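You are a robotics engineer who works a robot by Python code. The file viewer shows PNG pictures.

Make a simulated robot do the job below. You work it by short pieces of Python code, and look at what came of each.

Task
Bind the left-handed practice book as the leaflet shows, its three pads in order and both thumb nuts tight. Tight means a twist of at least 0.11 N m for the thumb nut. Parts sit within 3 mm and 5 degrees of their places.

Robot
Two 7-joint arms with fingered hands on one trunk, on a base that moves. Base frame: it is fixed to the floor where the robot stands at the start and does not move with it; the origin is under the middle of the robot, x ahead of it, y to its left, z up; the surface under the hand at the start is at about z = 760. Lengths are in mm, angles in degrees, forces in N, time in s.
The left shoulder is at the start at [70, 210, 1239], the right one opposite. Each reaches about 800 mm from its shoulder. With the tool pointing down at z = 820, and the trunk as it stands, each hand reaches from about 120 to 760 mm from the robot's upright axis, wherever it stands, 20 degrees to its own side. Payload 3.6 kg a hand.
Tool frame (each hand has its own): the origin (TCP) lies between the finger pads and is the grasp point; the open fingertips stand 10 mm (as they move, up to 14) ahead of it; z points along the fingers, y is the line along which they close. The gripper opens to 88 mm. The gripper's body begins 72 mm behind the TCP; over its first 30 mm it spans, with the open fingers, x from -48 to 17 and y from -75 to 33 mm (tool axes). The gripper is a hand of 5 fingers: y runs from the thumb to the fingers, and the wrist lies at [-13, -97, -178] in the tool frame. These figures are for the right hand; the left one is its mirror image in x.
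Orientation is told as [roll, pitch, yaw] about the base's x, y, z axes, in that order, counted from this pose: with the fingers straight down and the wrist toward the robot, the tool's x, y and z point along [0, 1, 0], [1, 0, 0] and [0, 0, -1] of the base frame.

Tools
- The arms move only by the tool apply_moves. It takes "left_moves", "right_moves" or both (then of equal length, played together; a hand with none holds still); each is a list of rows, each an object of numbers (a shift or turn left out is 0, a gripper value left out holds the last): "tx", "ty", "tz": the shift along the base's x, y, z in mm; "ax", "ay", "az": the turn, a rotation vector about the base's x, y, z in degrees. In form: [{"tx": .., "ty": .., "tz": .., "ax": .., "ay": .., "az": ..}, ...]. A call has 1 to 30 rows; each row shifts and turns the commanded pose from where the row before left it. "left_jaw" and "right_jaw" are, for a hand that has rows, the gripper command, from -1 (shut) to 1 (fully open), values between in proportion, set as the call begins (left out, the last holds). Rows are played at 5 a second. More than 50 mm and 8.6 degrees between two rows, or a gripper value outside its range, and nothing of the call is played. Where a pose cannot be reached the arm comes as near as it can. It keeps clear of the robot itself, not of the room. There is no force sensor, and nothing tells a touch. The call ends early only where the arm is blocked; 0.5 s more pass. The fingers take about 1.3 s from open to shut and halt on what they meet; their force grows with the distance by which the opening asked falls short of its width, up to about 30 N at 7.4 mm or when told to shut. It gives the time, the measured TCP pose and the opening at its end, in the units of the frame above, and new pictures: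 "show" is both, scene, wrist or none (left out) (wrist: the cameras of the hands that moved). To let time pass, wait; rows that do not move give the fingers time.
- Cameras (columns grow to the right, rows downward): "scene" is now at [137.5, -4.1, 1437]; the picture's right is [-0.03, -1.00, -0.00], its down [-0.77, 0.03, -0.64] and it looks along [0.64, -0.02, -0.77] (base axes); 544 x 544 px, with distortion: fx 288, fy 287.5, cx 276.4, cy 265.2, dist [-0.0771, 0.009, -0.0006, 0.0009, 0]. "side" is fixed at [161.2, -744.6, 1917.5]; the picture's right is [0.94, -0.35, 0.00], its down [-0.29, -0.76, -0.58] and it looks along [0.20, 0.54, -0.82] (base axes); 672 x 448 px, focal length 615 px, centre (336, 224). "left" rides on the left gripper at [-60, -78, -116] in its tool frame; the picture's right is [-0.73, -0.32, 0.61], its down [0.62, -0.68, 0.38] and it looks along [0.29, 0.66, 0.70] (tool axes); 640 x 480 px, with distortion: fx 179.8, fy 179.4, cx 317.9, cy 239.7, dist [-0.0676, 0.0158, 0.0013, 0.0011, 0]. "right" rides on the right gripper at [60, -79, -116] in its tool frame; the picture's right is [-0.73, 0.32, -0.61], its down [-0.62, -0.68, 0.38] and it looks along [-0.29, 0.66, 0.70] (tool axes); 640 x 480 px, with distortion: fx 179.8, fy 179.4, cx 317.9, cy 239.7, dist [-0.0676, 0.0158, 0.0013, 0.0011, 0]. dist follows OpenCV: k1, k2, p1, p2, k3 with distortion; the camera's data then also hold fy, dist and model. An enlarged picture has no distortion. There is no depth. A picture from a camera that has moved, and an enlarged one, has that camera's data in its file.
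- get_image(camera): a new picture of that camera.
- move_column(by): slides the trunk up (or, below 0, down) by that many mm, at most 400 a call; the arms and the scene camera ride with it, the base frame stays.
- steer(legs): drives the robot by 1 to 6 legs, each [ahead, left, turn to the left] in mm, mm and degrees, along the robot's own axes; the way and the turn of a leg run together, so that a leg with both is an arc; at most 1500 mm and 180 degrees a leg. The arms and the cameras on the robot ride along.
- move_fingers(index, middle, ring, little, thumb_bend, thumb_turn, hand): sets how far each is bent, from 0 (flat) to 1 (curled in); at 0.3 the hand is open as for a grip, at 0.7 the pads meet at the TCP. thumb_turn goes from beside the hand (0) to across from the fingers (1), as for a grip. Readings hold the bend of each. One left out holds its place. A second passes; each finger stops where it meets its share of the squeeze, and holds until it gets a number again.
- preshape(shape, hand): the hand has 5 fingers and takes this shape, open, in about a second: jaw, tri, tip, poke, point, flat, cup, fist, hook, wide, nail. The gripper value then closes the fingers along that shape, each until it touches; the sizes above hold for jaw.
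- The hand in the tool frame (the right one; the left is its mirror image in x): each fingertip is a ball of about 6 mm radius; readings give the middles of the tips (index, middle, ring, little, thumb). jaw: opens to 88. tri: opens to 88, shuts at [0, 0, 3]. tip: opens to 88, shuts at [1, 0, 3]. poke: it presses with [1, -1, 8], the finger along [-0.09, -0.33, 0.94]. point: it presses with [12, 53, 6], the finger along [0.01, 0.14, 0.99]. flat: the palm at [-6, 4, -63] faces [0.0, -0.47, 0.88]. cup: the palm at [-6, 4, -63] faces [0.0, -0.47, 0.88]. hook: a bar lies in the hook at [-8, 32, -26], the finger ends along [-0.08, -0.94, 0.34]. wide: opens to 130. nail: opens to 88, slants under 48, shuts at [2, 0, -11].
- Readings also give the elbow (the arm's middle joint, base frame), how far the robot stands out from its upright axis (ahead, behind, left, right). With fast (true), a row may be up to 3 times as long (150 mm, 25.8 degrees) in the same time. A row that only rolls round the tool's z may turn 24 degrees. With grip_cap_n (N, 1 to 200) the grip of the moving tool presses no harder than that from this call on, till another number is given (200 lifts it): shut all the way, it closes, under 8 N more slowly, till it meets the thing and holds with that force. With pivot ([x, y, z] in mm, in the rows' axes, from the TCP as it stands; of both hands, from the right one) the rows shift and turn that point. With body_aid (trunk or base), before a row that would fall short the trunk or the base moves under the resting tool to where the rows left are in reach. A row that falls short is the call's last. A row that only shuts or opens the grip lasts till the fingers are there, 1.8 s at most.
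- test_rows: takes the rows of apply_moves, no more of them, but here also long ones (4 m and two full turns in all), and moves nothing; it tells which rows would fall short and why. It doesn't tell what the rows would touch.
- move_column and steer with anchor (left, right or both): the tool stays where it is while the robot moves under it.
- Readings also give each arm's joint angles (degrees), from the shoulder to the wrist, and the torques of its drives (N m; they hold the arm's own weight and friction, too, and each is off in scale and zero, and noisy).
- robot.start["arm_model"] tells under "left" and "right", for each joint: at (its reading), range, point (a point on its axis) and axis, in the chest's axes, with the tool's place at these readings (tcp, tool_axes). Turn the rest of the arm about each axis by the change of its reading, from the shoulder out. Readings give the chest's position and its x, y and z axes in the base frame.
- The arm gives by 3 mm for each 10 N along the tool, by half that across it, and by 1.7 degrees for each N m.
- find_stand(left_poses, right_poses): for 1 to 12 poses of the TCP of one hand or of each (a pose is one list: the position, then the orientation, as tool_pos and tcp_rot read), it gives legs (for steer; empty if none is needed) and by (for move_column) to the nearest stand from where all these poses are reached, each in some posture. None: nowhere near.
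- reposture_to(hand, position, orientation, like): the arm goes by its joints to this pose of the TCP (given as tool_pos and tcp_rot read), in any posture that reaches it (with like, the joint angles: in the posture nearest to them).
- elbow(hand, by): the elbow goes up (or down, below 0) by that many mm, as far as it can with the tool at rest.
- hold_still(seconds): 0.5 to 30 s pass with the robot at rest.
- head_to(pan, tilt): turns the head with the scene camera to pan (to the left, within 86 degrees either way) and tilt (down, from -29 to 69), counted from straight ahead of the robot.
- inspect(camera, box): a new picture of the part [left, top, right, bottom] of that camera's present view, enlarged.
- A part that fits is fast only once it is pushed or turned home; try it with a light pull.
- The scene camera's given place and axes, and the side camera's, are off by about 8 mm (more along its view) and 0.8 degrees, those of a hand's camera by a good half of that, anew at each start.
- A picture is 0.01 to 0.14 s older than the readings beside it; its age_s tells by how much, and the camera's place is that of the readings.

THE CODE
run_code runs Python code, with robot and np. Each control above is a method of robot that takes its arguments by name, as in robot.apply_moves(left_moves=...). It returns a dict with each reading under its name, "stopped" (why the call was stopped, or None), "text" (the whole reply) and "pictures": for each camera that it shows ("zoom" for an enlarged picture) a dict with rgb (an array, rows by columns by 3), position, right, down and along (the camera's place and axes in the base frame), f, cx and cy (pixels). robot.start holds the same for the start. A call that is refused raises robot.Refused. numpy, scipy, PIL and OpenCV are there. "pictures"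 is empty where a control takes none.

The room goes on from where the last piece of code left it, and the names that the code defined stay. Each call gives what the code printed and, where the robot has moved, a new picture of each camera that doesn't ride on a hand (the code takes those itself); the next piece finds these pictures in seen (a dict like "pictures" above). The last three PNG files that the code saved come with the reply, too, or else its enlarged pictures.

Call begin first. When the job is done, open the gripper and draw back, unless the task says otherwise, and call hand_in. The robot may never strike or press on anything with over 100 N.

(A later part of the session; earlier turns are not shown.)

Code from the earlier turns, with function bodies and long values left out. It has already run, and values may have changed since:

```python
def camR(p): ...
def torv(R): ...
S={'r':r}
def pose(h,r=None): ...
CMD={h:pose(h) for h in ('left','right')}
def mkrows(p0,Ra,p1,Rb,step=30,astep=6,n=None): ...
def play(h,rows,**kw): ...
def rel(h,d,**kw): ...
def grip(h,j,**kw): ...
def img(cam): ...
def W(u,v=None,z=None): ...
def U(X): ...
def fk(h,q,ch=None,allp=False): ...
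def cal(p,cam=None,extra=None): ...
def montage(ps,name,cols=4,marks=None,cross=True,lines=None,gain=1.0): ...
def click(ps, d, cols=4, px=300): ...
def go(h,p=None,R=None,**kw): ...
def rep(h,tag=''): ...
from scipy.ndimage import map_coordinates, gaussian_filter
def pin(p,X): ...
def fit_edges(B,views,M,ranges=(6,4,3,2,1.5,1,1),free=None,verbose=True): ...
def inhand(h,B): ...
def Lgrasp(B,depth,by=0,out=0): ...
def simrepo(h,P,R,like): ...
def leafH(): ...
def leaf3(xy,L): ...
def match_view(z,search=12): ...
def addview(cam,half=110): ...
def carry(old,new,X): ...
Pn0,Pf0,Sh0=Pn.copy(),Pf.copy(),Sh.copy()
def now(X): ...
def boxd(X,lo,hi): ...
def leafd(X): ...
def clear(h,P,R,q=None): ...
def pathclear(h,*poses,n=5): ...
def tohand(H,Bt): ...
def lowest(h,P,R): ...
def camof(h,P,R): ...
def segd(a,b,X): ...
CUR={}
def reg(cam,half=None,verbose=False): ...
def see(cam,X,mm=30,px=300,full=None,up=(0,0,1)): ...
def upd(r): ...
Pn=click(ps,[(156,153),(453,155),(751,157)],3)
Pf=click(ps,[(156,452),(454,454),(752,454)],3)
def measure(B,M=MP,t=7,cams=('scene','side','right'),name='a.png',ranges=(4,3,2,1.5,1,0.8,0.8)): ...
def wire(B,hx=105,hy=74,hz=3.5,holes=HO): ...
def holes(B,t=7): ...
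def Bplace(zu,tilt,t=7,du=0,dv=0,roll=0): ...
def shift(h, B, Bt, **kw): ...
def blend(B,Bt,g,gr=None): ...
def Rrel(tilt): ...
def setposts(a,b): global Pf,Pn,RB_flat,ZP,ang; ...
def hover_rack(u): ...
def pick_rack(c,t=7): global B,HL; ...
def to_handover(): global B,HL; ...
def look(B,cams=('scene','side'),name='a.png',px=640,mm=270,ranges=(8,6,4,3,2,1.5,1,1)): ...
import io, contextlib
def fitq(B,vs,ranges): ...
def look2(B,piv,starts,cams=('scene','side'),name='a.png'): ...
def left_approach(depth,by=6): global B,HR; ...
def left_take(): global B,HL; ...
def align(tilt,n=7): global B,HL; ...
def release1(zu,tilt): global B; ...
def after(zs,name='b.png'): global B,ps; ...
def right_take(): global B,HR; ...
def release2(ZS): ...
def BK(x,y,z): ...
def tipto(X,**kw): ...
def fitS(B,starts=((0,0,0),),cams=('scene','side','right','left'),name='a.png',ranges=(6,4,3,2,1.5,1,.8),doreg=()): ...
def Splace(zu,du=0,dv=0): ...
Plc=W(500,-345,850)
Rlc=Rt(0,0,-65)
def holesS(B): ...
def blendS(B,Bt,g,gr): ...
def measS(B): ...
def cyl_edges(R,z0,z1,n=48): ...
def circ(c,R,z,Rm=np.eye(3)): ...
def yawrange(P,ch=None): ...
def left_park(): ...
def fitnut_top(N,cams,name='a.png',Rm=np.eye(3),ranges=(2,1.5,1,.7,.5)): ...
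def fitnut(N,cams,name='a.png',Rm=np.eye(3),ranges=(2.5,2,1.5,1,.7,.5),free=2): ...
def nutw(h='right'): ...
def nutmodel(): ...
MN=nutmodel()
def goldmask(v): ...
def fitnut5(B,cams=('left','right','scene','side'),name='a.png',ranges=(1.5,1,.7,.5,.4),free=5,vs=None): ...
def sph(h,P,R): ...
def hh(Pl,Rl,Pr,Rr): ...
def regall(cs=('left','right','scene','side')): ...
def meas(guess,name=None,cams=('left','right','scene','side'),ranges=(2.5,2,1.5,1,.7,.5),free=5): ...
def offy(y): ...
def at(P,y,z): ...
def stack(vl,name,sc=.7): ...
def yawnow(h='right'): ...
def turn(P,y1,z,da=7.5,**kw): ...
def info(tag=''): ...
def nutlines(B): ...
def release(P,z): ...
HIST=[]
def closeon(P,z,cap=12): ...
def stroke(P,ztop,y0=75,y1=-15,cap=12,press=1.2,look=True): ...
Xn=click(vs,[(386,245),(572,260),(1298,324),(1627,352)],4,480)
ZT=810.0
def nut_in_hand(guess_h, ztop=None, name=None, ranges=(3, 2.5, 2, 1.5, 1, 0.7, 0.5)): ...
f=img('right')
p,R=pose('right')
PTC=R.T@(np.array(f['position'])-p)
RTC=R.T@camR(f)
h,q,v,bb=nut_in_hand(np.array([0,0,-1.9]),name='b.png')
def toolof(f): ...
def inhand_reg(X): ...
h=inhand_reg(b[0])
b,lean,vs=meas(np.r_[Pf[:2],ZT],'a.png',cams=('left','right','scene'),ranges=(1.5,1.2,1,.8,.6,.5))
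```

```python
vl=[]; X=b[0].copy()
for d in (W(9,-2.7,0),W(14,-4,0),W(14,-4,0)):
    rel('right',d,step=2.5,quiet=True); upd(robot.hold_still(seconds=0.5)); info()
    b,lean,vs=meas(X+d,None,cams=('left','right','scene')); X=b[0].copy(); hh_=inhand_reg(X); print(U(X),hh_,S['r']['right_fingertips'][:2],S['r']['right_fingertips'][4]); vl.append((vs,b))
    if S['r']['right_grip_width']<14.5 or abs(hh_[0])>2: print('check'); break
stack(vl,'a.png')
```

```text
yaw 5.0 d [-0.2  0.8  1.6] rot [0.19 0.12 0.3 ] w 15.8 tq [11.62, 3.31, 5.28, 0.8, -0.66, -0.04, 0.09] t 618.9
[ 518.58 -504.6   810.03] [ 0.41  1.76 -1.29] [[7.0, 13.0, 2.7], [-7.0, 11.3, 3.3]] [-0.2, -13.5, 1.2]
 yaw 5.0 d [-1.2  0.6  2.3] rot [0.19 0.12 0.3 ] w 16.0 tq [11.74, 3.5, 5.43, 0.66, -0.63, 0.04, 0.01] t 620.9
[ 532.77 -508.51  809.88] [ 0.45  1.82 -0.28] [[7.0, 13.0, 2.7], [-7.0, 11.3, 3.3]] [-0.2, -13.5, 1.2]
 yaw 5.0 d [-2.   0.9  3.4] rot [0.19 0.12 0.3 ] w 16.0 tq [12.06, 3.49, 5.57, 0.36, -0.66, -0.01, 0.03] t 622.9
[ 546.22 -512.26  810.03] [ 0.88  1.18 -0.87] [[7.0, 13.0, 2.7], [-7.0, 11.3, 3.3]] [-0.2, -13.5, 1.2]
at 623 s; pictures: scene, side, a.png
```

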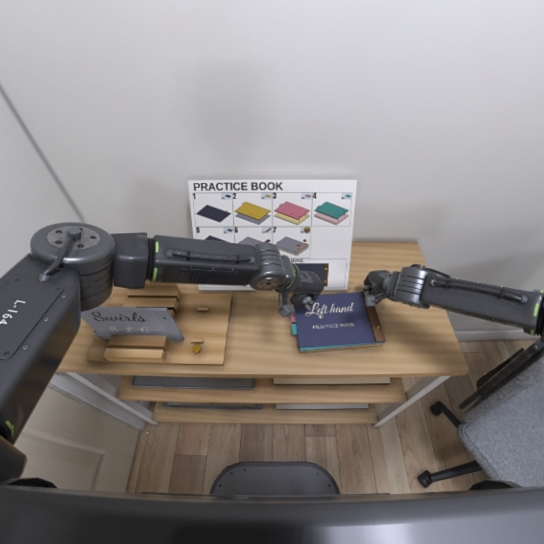

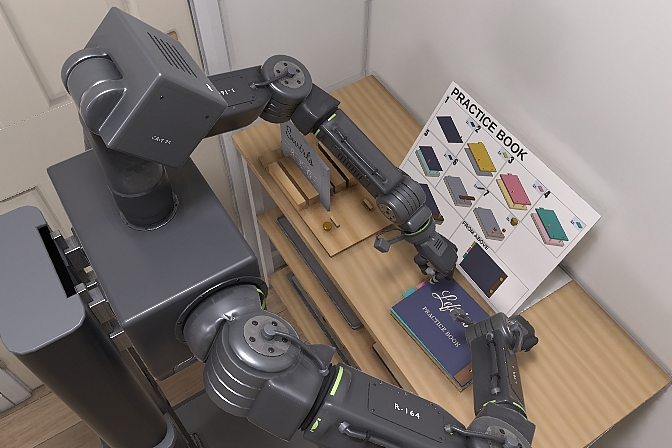

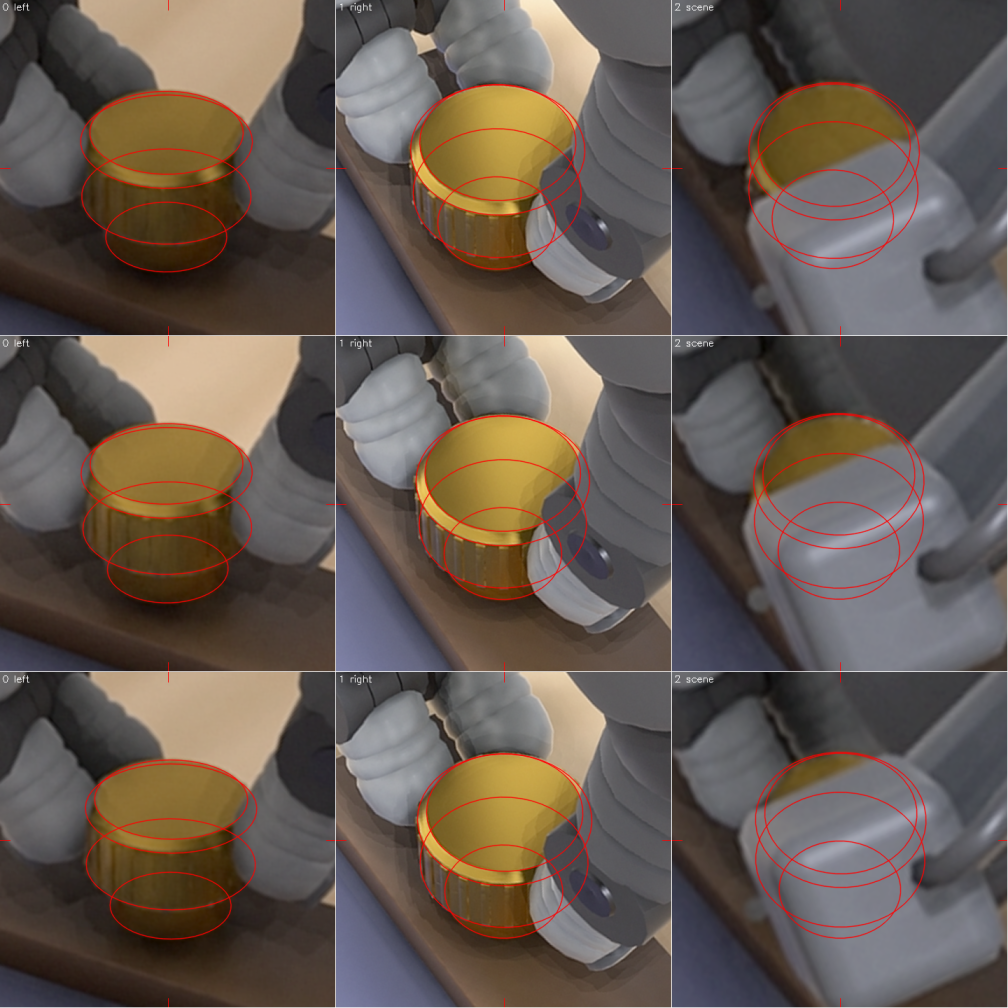

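```python
setposts(Pn+(X-Pf)*[1,1,0],np.r_[X[:2],802.5])
play('right',[dict(tx=0)]*3,right_jaw=-0.25); info()
turn(Pf,75,808.0,da=8); upd(robot.hold_still(seconds=0.5)); info()
b,lean,vs=meas(np.r_[Pf[:2],ZT],None); print(U(b[0]),inhand_reg(b[0]))
ps=[see(c,Pn0-[0,0,3],50,480) for c in ['left','right','scene','side']]
montage(ps,'b.png',gain=1.3)
PL=W(500,-365,0)
print([(y,hh(PL+[0,0,792],Rlc,*at(Pf,y,808))) for y in (75,15,-15)])
go('left',PL+[0,0,806],Rlc,step=15,quiet=True); upd(robot.hold_still(seconds=0.5)); rep('left'); print(S['r']['left_joint torques'],S['r']['left_fingertips'][0])
montage([see(c,PL+[0,0,795],60,480) for c in ['left','right','scene','side']],'a.png',gain=1.3)
```

```text
ang -4.149659398792202 ZP 802.3801907291977 d 80.00326987132897
 yaw 5.0 d [-1.6 -0.5  3.1] rot [0.19 0.12 0.3 ] w 33.4 tq [11.15, 2.92, 5.43, 1.15, -0.31, 0.23, 0.01] t 625.0
 yaw 75.0 d [-0.4  1.3  0.9] rot [ 0.26 -0.17  0.1 ] w 33.4 tq [13.11, 3.22, 4.79, 0.93, 0.33, 0.07, 0.03] t 628.0
[ 546.25 -512.08  810.15] [ 0.92  0.9  -0.49]
[(75, (78, '7', '8')), (15, (87, '3', '5')), (-15, (41, '2', '5'))]
 meas [ 502.05 -362.05  806.6 ] cmd [ 500. -365.  806.] d [2.05 2.95 0.6 ] rot [-0.  -0.   0.3] q [70.5, 7.3, -111.9, 71.7, 68.0, -25.1, 13.7] 629.8
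[13.73, -0.19, 4.47, 0.9, -0.05, 0.32, 0.09] [-1.9, 0.7, 3.0]
at 630 s; pictures: scene, side, b.png, a.png
```

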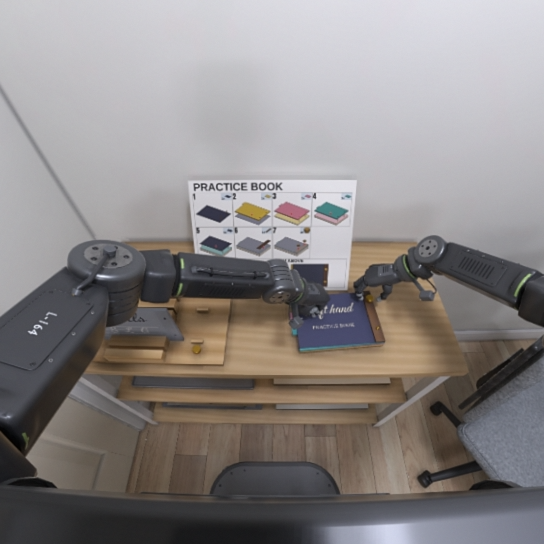

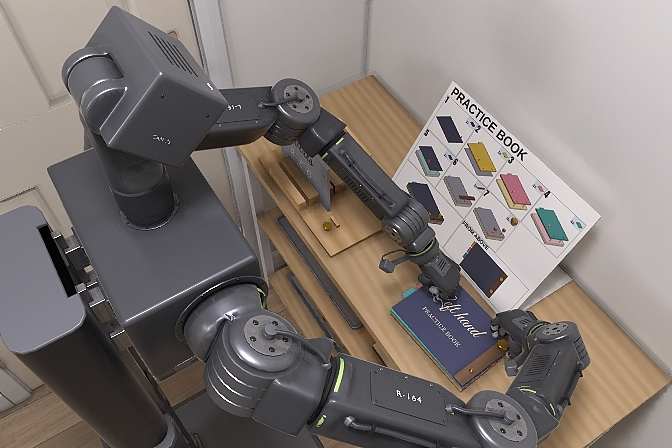

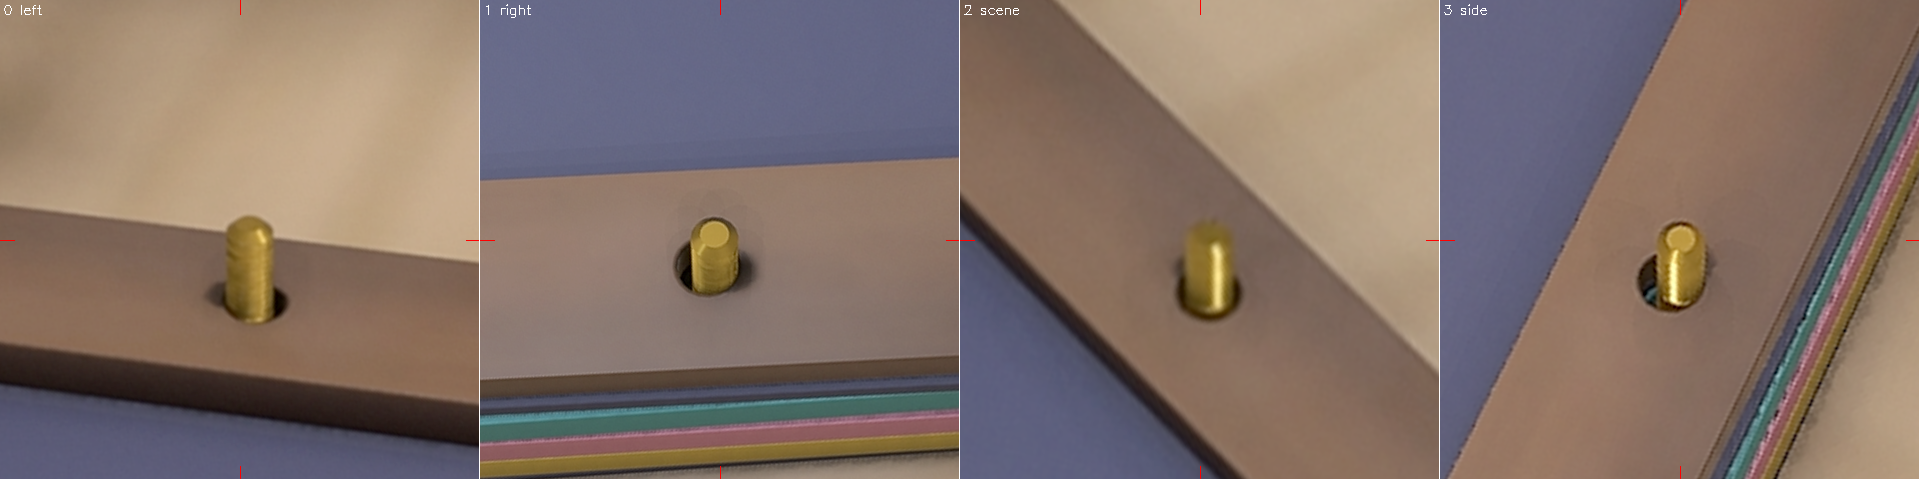

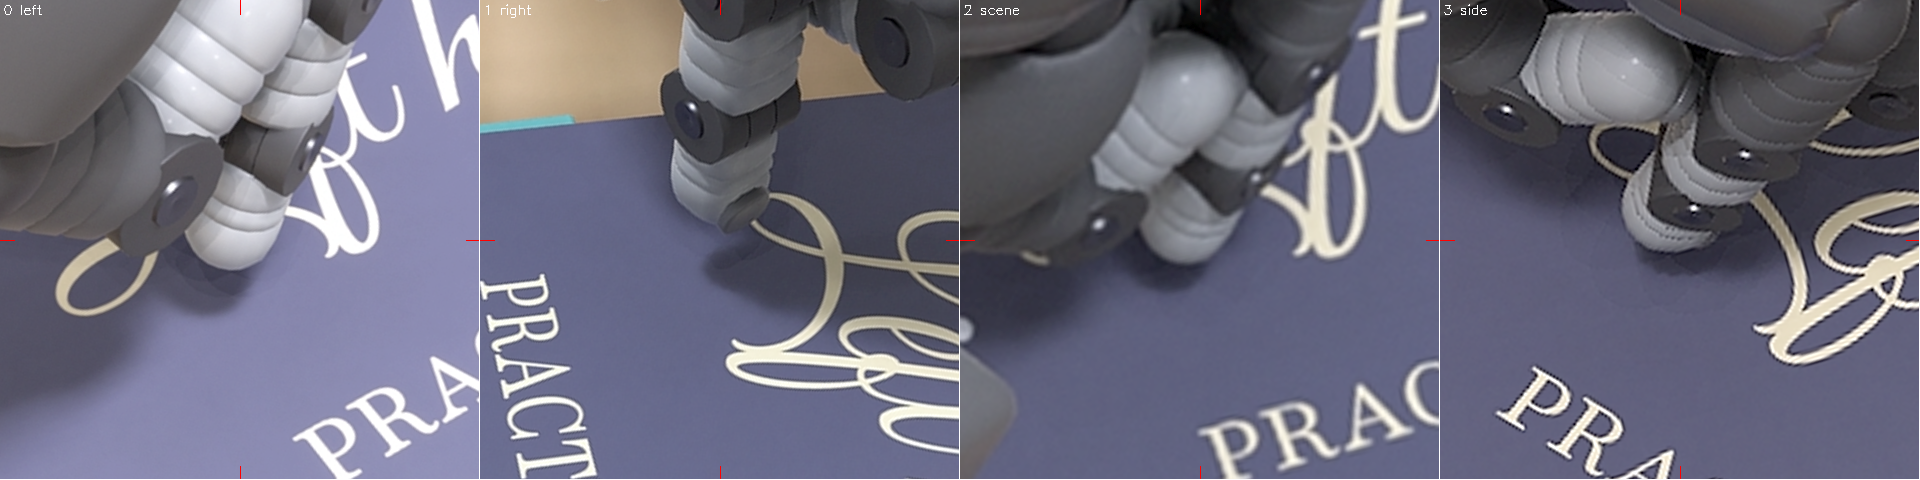

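```python
Xn=click(ps,[(249,224),(714,234),(1211,232),(1680,238)],4,480); setposts(Xn,np.r_[b[0][:2],802.5])
def jac(h):
    q=np.array(S['r'][h+'_joint angles'],float); p0,R0=fk(h,q)[:2]; J=np.zeros((6,7))
    for i in range(7):
        q1=q.copy(); q1[i]+=0.1; p1,R1=fk(h,q1)[:2]; J[:3,i]=(p1-p0)/1000/np.radians(.1); J[3:,i]=torv(R1@R0.T)/0.1
    return J
def tq(h,n=4):
    return np.mean([upd(robot.hold_still(seconds=0.5))[h+'_joint torques'] for _ in range(n)],0)
t0=tq('left',2)
for z in (798,795,792,790):
    go('left',PL+[0,0,z],Rlc,step=2,quiet=True); t=tq('left',2); J=jac('left')
    print(z,'read',U(pose('left')[0]),'Fz est',round(float(J[2]@(t-t0)/(J[2]@J[2])),1),(t-t0).round(2),S['r']['left_fingertips'][0])
regall(); print({k:v.round(2) for k,v in CUR.items()})
montage([see(c,PL+[0,0,792],60,480) for c in ['left','right','scene','side']],'a.png',gain=1.3)
b,lean,vs=meas(np.r_[Pf[:2],ZT],'b.png'); print(U(b[0]),inhand_reg(b[0]))
```

```text
[ 466.5  -518.76  802.47] err [0.16 0.21 0.32 0.14]
ang 4.7829841293695505 ZP 802.4827355768164 d 80.02836430214853
798 read [ 502.23 -362.69  796.4 ] Fz est 0.3 [ 0.15 -0.14 -0.01  0.12 -0.   -0.01  0.01] [-1.9, 0.7, 3.0]
795 read [ 502.4  -363.34  796.2 ] Fz est -3.7 [-1.44  0.38 -1.38 -0.53 -0.08 -0.39 -0.08] [-1.3, 0.3, 1.9]
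792 read [ 502.13 -363.18  796.1 ] Fz est -10.7 [-4.38  1.01 -3.85 -0.76 -0.04 -1.21 -0.13] [-1.4, 0.8, 3.0]
790 read [ 502.34 -363.64  795.5 ] Fz est -14.1 [-6.18  0.86 -4.89 -0.8  -0.06 -1.28 -0.13] [-1.9, -1.0, 1.9]
left no reg 1
{'left': array([0., 0., 0., 0., 0., 0.]), 'right': array([ 0.02,  0.17, -0.15, -0.96, -1.94,  0.58]), 'scene': array([-0.02,  0.02,  0.01,  0.06, -0.15,  0.27]), 'side': array([-0.  ,  0.  ,  0.  ,  0.  ,  0.01, -0.  ])}
left no reg 1
[ 546.15 -512.1   810.23] [0.23 0.78 0.31]
at 638 s; pictures: scene, side, a.png, b.png
```

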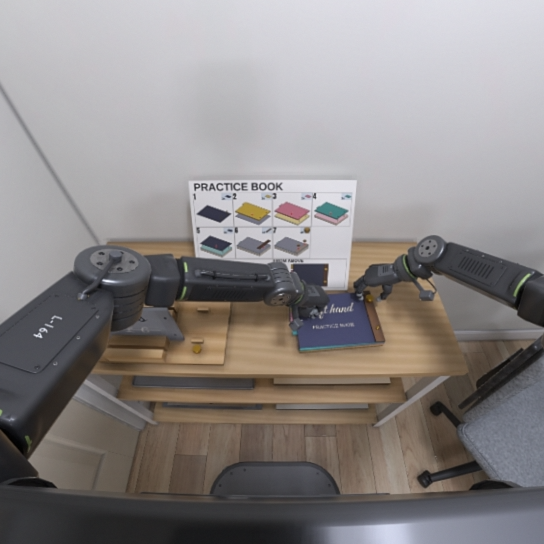

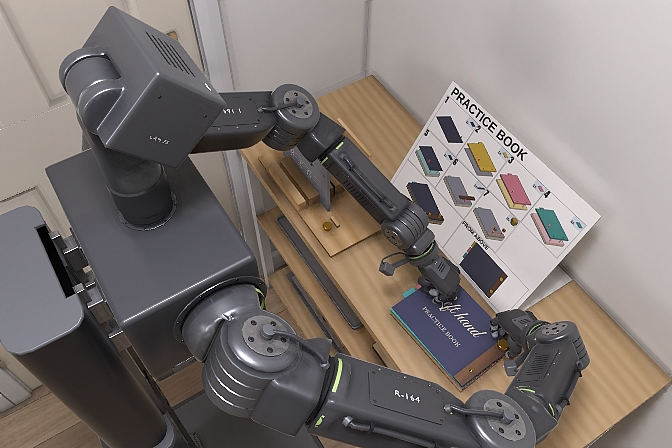

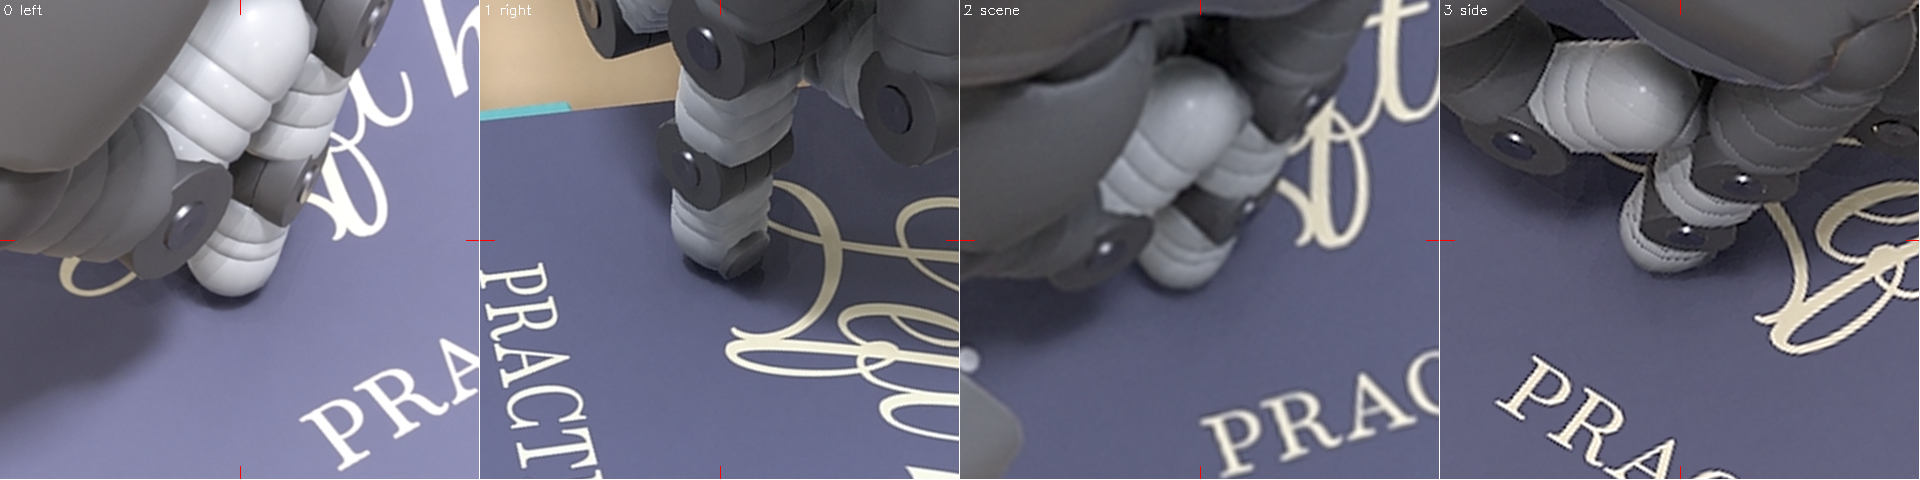

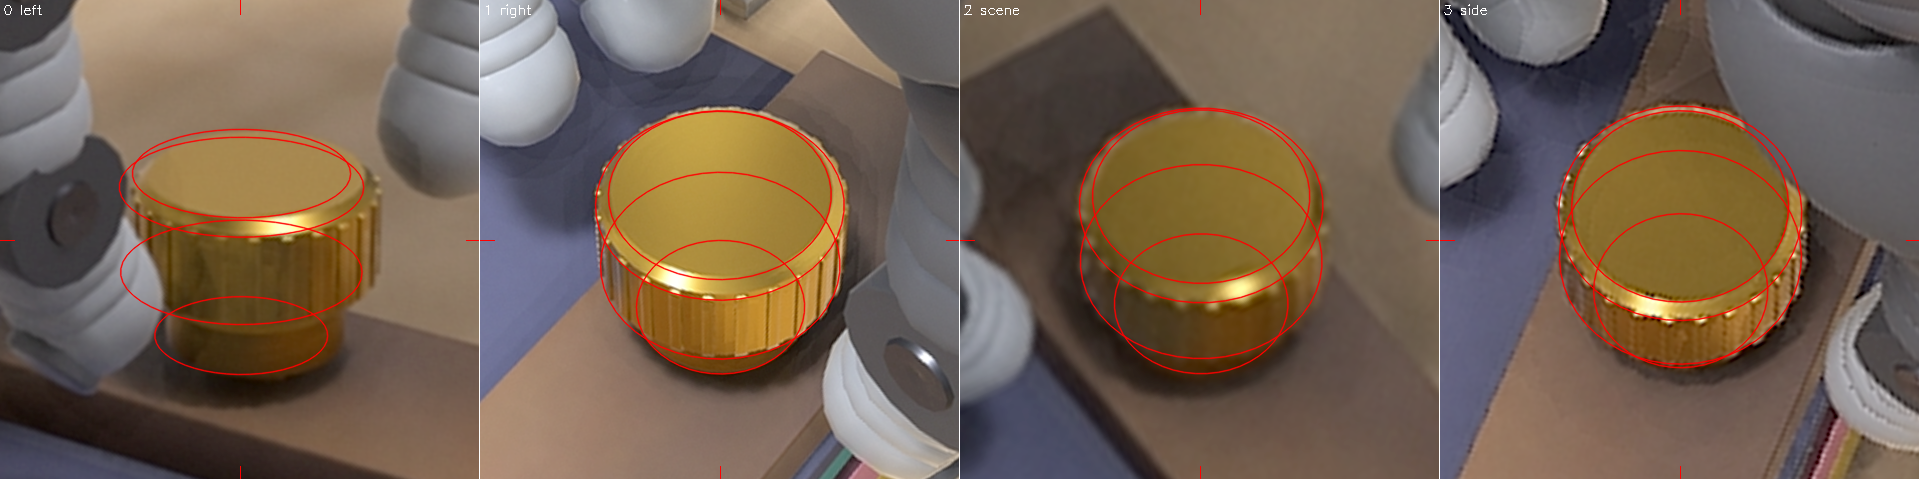

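```python
def tips():
    t=np.array(S['r']['right_fingertips']); return t[0],t[1],t[4]
def gcheck(wmin):
    i,m,t=tips(); w=S['r']['right_grip_width']
    if w<wmin or abs(i[1]-m[1])>5: raise RuntimeError('grip anomaly w %.1f tips %s %s %s'%(w,i,m,t))
def measq(guess,cams=('right','scene','side'),ranges=(2,1.5,1.2,1,.7,.5)):
    regall(cams); vs=[see(c,guess-[0,0,6],40,480) for c in cams]
    s=io.StringIO()
    with contextlib.redirect_stdout(s): b=fit_edges((guess,np.eye(3)),vs,MN,ranges=ranges,free=np.eye(6)[:3])
    x=s.getvalue().split(); return b,int(x[2])*float(x[4]),[see('left',guess-[0,0,6],40,480)]+vs
def stroke(P,ztop,ys=(75,45,15,-15),cap=6,jaw=-0.75,wmin=13,dz=3.8,pics=None):
    p,R=at(P,ys[0],ztop-dz); play('right',mkrows(*CMD['right'],p,R,n=1)); play('right',[dict(tx=0)],right_jaw=jaw,grip_cap_n=cap)
    log=['w %.1f'%S['r']['right_grip_width']]; gcheck(wmin)
    for y in ys[1:]:
        turn(P,y,ztop-dz-0.4); i,m,t=tips(); log.append('%d: w %.1f i-m %.1f'%(y,S['r']['right_grip_width'],i[1]-m[1]))
        if pics is not None:
            h,q,v,bb=nut_in_hand(np.array([0.3,0.5,-1.9])); pics.append(v); log[-1]+=' h(%.1f,%.1f)'%(h[0],h[1])
        gcheck(wmin)
    print(' | '.join(log))
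    release(P,ztop-dz); turn(P,ys[0],ztop-dz-0.2,da=8); upd(robot.hold_still(seconds=0.5))
    b,q,vs=measq(np.r_[P[:2],ztop-0.2]); print('  nut',U(b[0]).round(2),'off',U(b[0]-P)[:2].round(1),'q',round(q),'in hand',inhand_reg(b[0]).round(1),S['r']['time']); HIST.append(U(b[0]))
    if q<250 or np.linalg.norm((b[0]-P)[:2])>2: raise RuntimeError('nut not where expected')
    return b,vs
pics=[]
b,vs=stroke(Pf,810.1,pics=pics)
montage(pics,'b.png',gain=1.3); montage(vs,'a.png',lines=nutlines(b),gain=1.3)
```

```text
Traceback (most recent call last):
  File "code127", line 25, in <module>
    b,vs=stroke(Pf,810.1,pics=pics)
         ~~~~~~^^^^^^^^^^^^^^^^^^^^
  File "code127", line 18, in stroke
    gcheck(wmin)
    ~~~~~~^^^^^^
  File "code127", line 5, in gcheck
    if w<wmin or abs(i[1]-m[1])>5: raise RuntimeError('grip anomaly w %.1f tips %s %s %s'%(w,i,m,t))
                                   ^^^^^^^^^^^^^^^^^^^^^^^^^^^^^^^^^^^^^^^^^^^^^^^^^^^^^^^^^^^^^^^^^
RuntimeError: grip anomaly w 12.8 tips [ 7.4 12.1  3.3] [-8.8 10.9  2. ] [  0.8 -14.1   2.1]
at 644 s; pictures: scene, side, 2728_zoom.png, 2731_zoom.png
```

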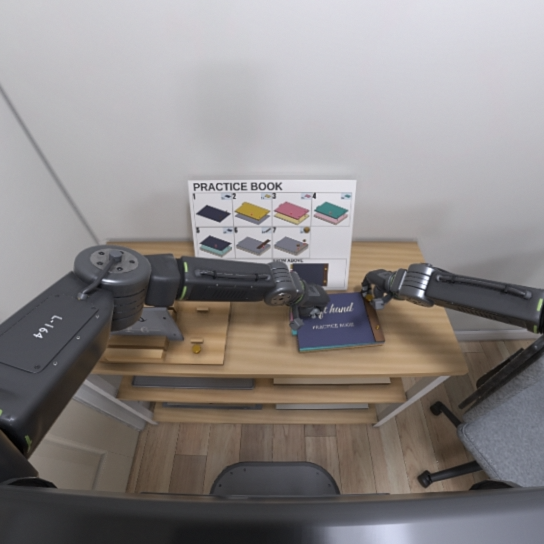

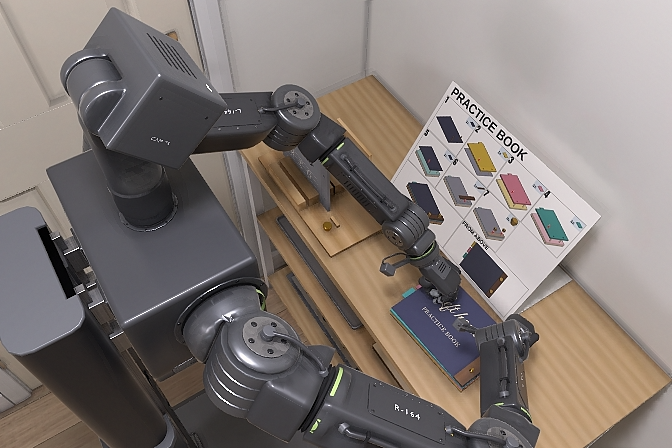

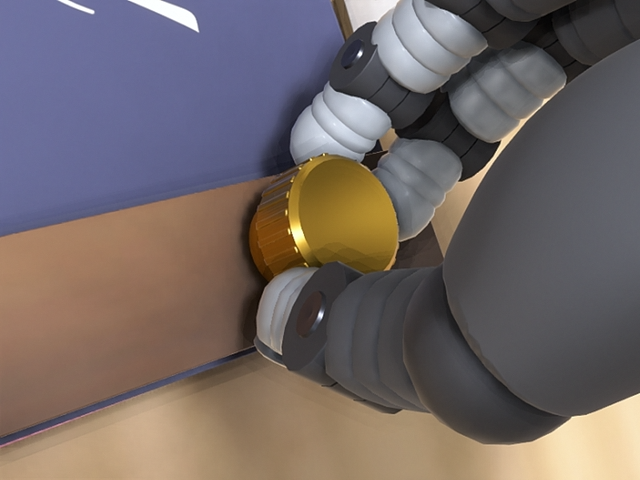

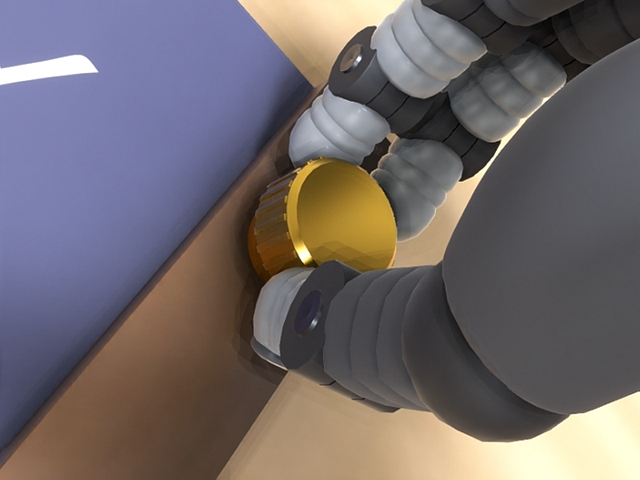

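```python
info(); print(tips())
b,q,vs=measq(np.r_[Pf[:2],810],cams=('right','scene')); print(U(b[0]),q,inhand_reg(b[0]))
montage(vs,'a.png',lines=nutlines(b),gain=1.3); montage(pics,'b.png',gain=1.3)
```

```text
yaw 15.0 d [0.2 0.4 2.8] rot [0.17 0.15 0.3 ] w 12.8 tq [11.65, 3.46, 5.75, 1.12, -0.45, 0.32, 0.05] t 644.3
(array([ 7.4, 12.1,  3.3]), array([-8.8, 10.9,  2. ]), array([  0.8, -14.1,   2.1]))
[ 546.46 -512.1   809.6 ] 249.24 [ 0.02  1.06 -1.91]
at 644 s; pictures: a.png, b.png
```

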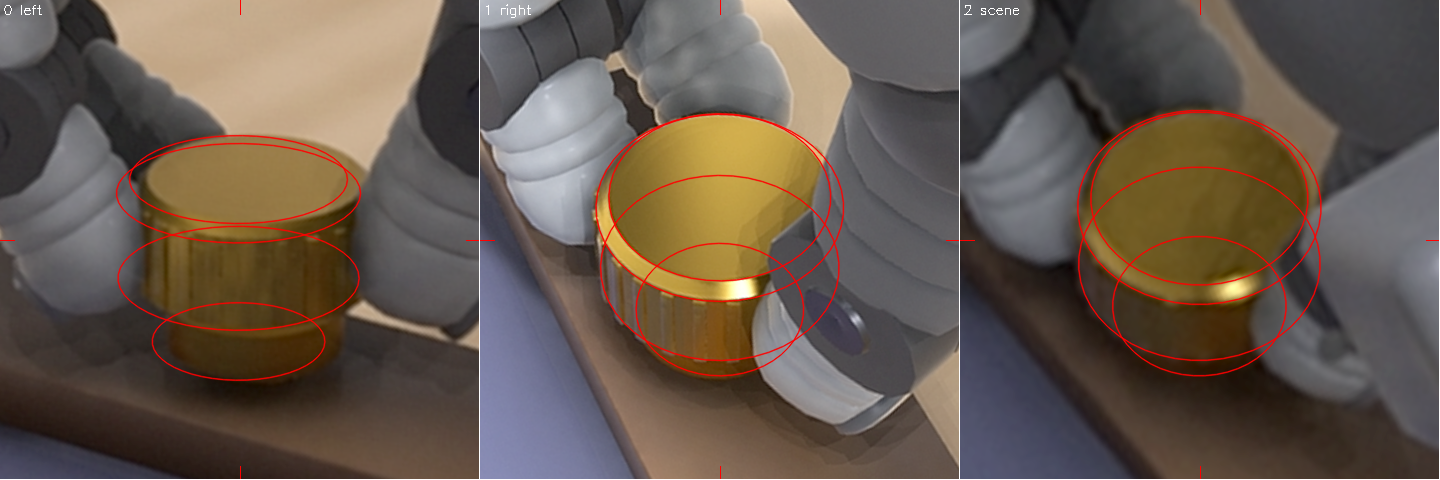

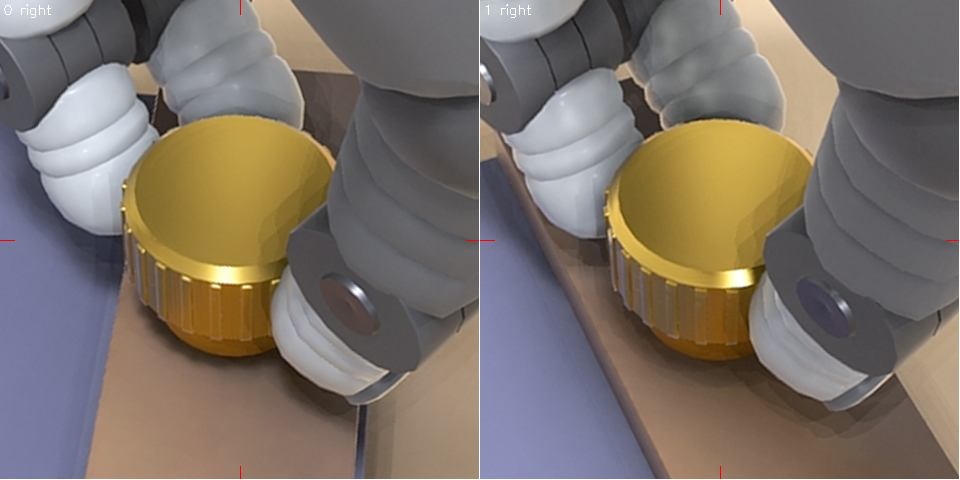

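```python
def hcheck(log,pics=None):
    h,q,v,bb=nut_in_hand(np.array([0.1,0.9,-1.9])); log[-1]+=' h(%.1f,%.1f)'%(h[0],h[1])
    if pics is not None: pics.append(v)
    if abs(h[0])>2.3 or q<50: print(log); raise RuntimeError('nut off centre in the hand %s q %d'%(h,q))
def stroke(P,ztop,ys=(75,45,15,-15),cap=6,jaw=-0.78,wmin=10.8,dz=3.6,pics=None,resume=False):
    log=['']
    if not resume:
        p,R=at(P,ys[0],ztop-dz); play('right',mkrows(*CMD['right'],p,R,n=1)); play('right',[dict(tx=0)],right_jaw=jaw,grip_cap_n=cap)
        log=['w %.1f'%S['r']['right_grip_width']]; gcheck(wmin); hcheck(log,pics)
    for y in ys[1:]:
        if y>yawnow()-1: continue
        turn(P,y,ztop-dz-0.3); log.append('%d: w %.1f'%(y,S['r']['right_grip_width'])); hcheck(log,pics); gcheck(wmin)
    print(' | '.join(log))
    release(P,ztop-dz); turn(P,ys[0],ztop-dz-0.2,da=8); upd(robot.hold_still(seconds=0.5))
    b,q,vs=measq(np.r_[P[:2],ztop-0.2]); print('  nut',U(b[0]).round(2),'off',U(b[0]-P)[:2].round(1),'q',round(q),'in hand',inhand_reg(b[0]).round(1),S['r']['time']); HIST.append(U(b[0]))
    if q<250 or np.linalg.norm((b[0]-P)[:2])>2: raise RuntimeError('nut not where expected')
    return b,vs
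vl=[]
b,vs=stroke(Pf,809.9,resume=True); vl.append((vs,b))
for i in range(3):
    b,vs=stroke(Pf,b[0][2]); vl.append((vs,b))
stack(vl,'a.png')
```

```text
| -15: w 12.7 h(0.5,2.0)
  nut [ 546.47 -512.22  810.  ] off [ 0.2 -0.1] q 383 in hand [ 1.1  0.4 -2.3] 651.6
w 16.4 h(0.5,2.3) | 45: w 16.3 h(0.8,2.3) | 15: w 16.9 h(-0.9,2.4) | -15: w 15.6 h(0.0,3.1)
  nut [ 546.72 -512.27  809.93] off [ 0.5 -0.2] q 398 in hand [ 0.6  0.6 -1.5] 663.5
w 15.9 h(0.5,0.7) | 45: w 14.8 h(-0.1,1.6) | 15: w 13.7 h(0.4,1.3) | -15: w 14.1 h(0.2,2.3)
  nut [ 546.77 -512.37  809.81] off [ 0.5 -0.3] q 401 in hand [ 1.   0.6 -2.1] 675.8
w 13.2 h(0.6,0.5) | 45: w 14.2 h(0.1,1.0) | 15: w 14.1 h(-0.1,1.0) | -15: w 13.5 h(0.5,1.3)
  nut [ 546.08 -512.6   809.54] off [-0.2 -0.5] q 391 in hand [ 0.9 -0.1 -1.3] 687.3
at 687 s; pictures: scene, side, a.png
```

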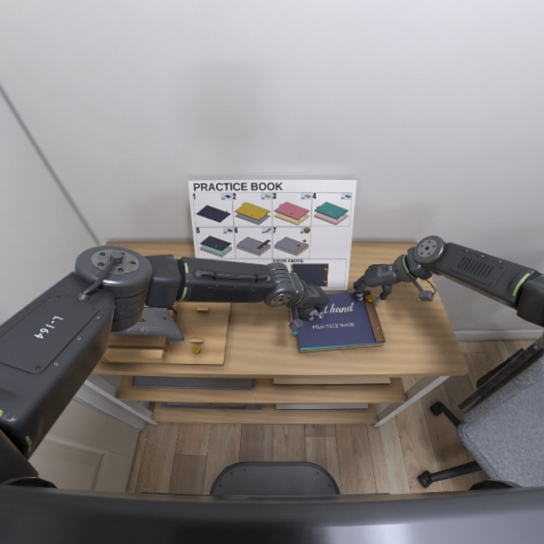

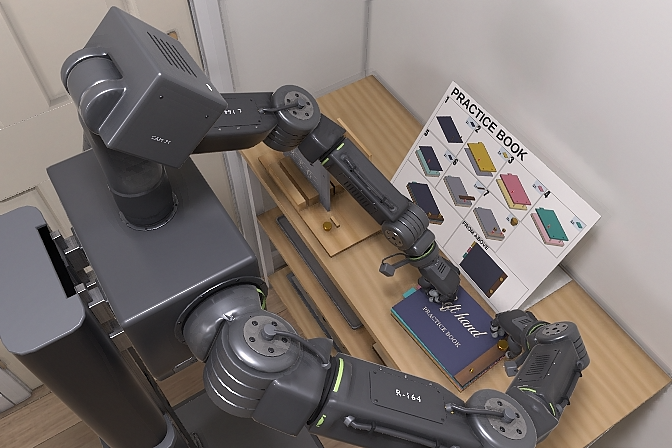

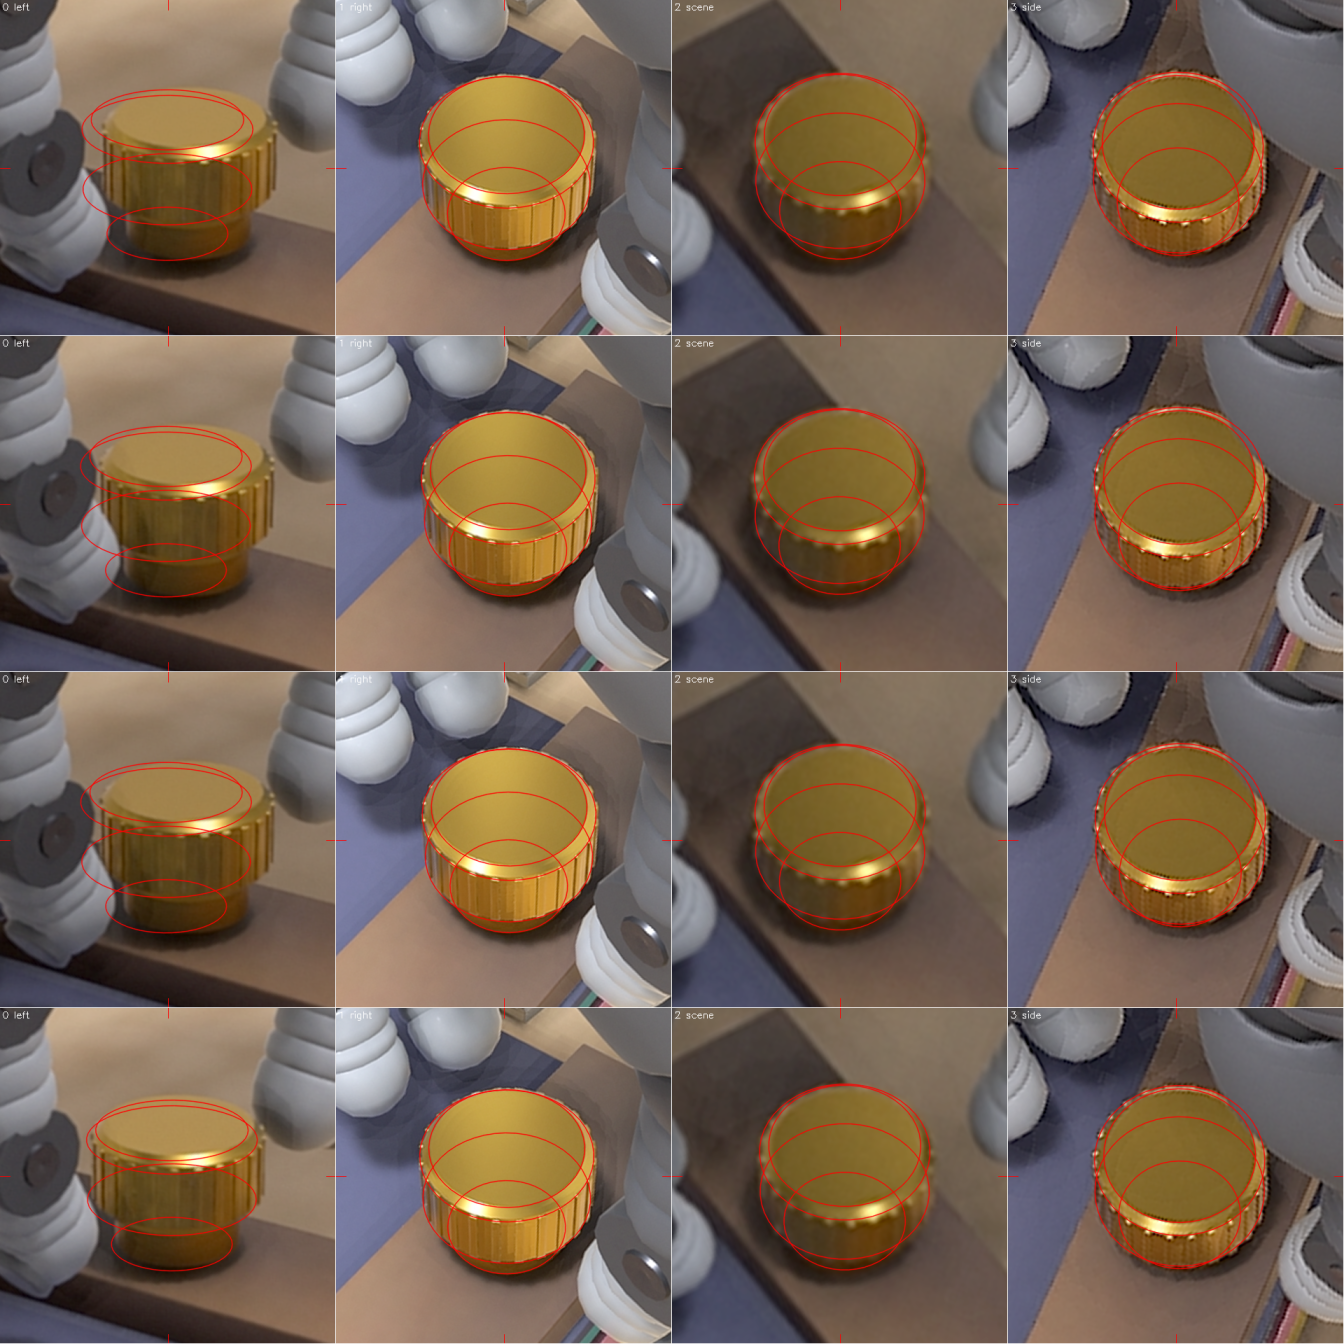

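```python
def phase(v,c,k=24,span=(-62,22)):
    d=v['position']-c; a0=np.degrees(np.arctan2(d[1],d[0])); A=a0+np.arange(span[0],span[1],0.5); im=np.sqrt(v['rgb'][...,:2].astype(float).mean(-1))
    pr=[]
    for z in np.arange(-7.5,-2.4,0.5):
        X=c+np.c_[10.15*np.cos(np.radians(A)),10.15*np.sin(np.radians(A)),A*0+z]; uv=pin(v,X); pr.append(map_coordinates(im,[uv[:,1],uv[:,0]],order=1))
    pr=np.mean(pr,0); g=np.abs(np.gradient(pr)); g=np.minimum(g,np.percentile(g,92)); w=np.hanning(len(g)+8)[4:-4]; g=g-(g*w).sum()/w.sum()
    F=(g*w*np.exp(1j*k*np.radians(A))).sum(); return (np.degrees(np.angle(F))/k)%(360/k),abs(F)/(np.abs(g)*w).sum()
PH=[]
def hcheck(log,pics=None,lim=2.3):
    h,q,v,bb=nut_in_hand(np.array([0.1,0.9,-1.9])); ph,s=phase(v,bb[0]); R=toolof(img('right'))[1]; yw=np.degrees(np.arctan2(R[1,1],R[0,1]))
    log[-1]+=' h(%.1f,%.1f) ph %.1f rel %.1f s%.1f'%(h[0],h[1],ph,(ph-yw)%15,s); PH.append((yw,ph,s))
    if pics is not None: pics.append(v)
    if abs(h[0])>lim or q<50: print(log); raise RuntimeError('nut off centre in the hand %s q %d'%(h,q))
vl=[]; pics=[]
for i in range(4):
    b,vs=stroke(Pf,b[0][2],ys=(75,49,23,-3,-20),pics=pics if i==0 else None); vl.append((vs,b))
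montage(pics,'b.png',cols=3,gain=1.3); stack(vl[-1:],'a.png',1)
```

```text
w 12.7 h(1.1,0.6) ph 12.4 rel 0.7 s0.3 | 49: w 13.6 h(0.8,0.7) ph 1.6 rel 1.1 s0.4 | 23: w 11.8 h(0.9,0.5) ph 5.9 rel 1.1 s0.3 | -3: w 13.8 h(1.0,1.1) ph 8.1 rel 14.5 s0.2 | -20: w 13.8 h(1.2,1.4) ph 7.6 rel 1.0 s0.4
  nut [ 546.   -512.16  809.18] off [-0.2 -0.1] q 387 in hand [ 0.2 -0.6 -1.3] 701.6
w 14.4 h(0.7,0.3) ph 6.7 rel 10.1 s0.2 | 49: w 12.9 h(0.6,0.4) ph 4.0 rel 3.2 s0.4 | 23: w 14.9 h(-0.5,1.0) ph 4.0 rel 14.2 s0.2 | -3: w 14.8 h(-0.5,0.8) ph 9.4 rel 0.6 s0.3 | -20: w 15.0 h(-0.7,0.9) ph 8.3 rel 1.5 s0.3
  nut [ 545.37 -512.15  809.12] off [-0.9 -0.1] q 388 in hand [ 0.8 -0.3 -0.9] 715.3
w 15.1 h(1.5,0.6) ph 6.3 rel 9.7 s0.2 | 49: w 15.2 h(0.7,-0.0) ph 3.8 rel 3.1 s0.4 | 23: w 15.8 h(-0.4,0.7) ph 10.1 rel 5.3 s0.3 | -3: w 15.9 h(-0.0,0.8) ph 13.6 rel 4.8 s0.3 | -20: w 15.8 h(0.3,1.3) ph 9.8 rel 3.1 s0.4
  nut [ 545.46 -511.66  808.87] off [-0.8  0.4] q 396 in hand [ 0.7  0.5 -1. ] 728.2
w 17.0 h(1.1,0.5) ph 8.4 rel 11.8 s0.2 | 49: w 15.7 h(0.8,0.5) ph 3.4 rel 2.8 s0.3 | 23: w 14.0 h(0.4,0.5) ph 11.5 rel 6.8 s0.2 | -3: w 15.1 h(0.5,0.8) ph 3.0 rel 9.3 s0.2 | -20: w 13.9 h(0.7,1.3) ph 12.7 rel 6.0 s0.4
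  nut [ 545.32 -511.51  808.91] off [-0.9  0.6] q 383 in hand [ 0.7 -0.1 -1.5] 741.0
at 741 s; pictures: scene, side, b.png, a.png
```

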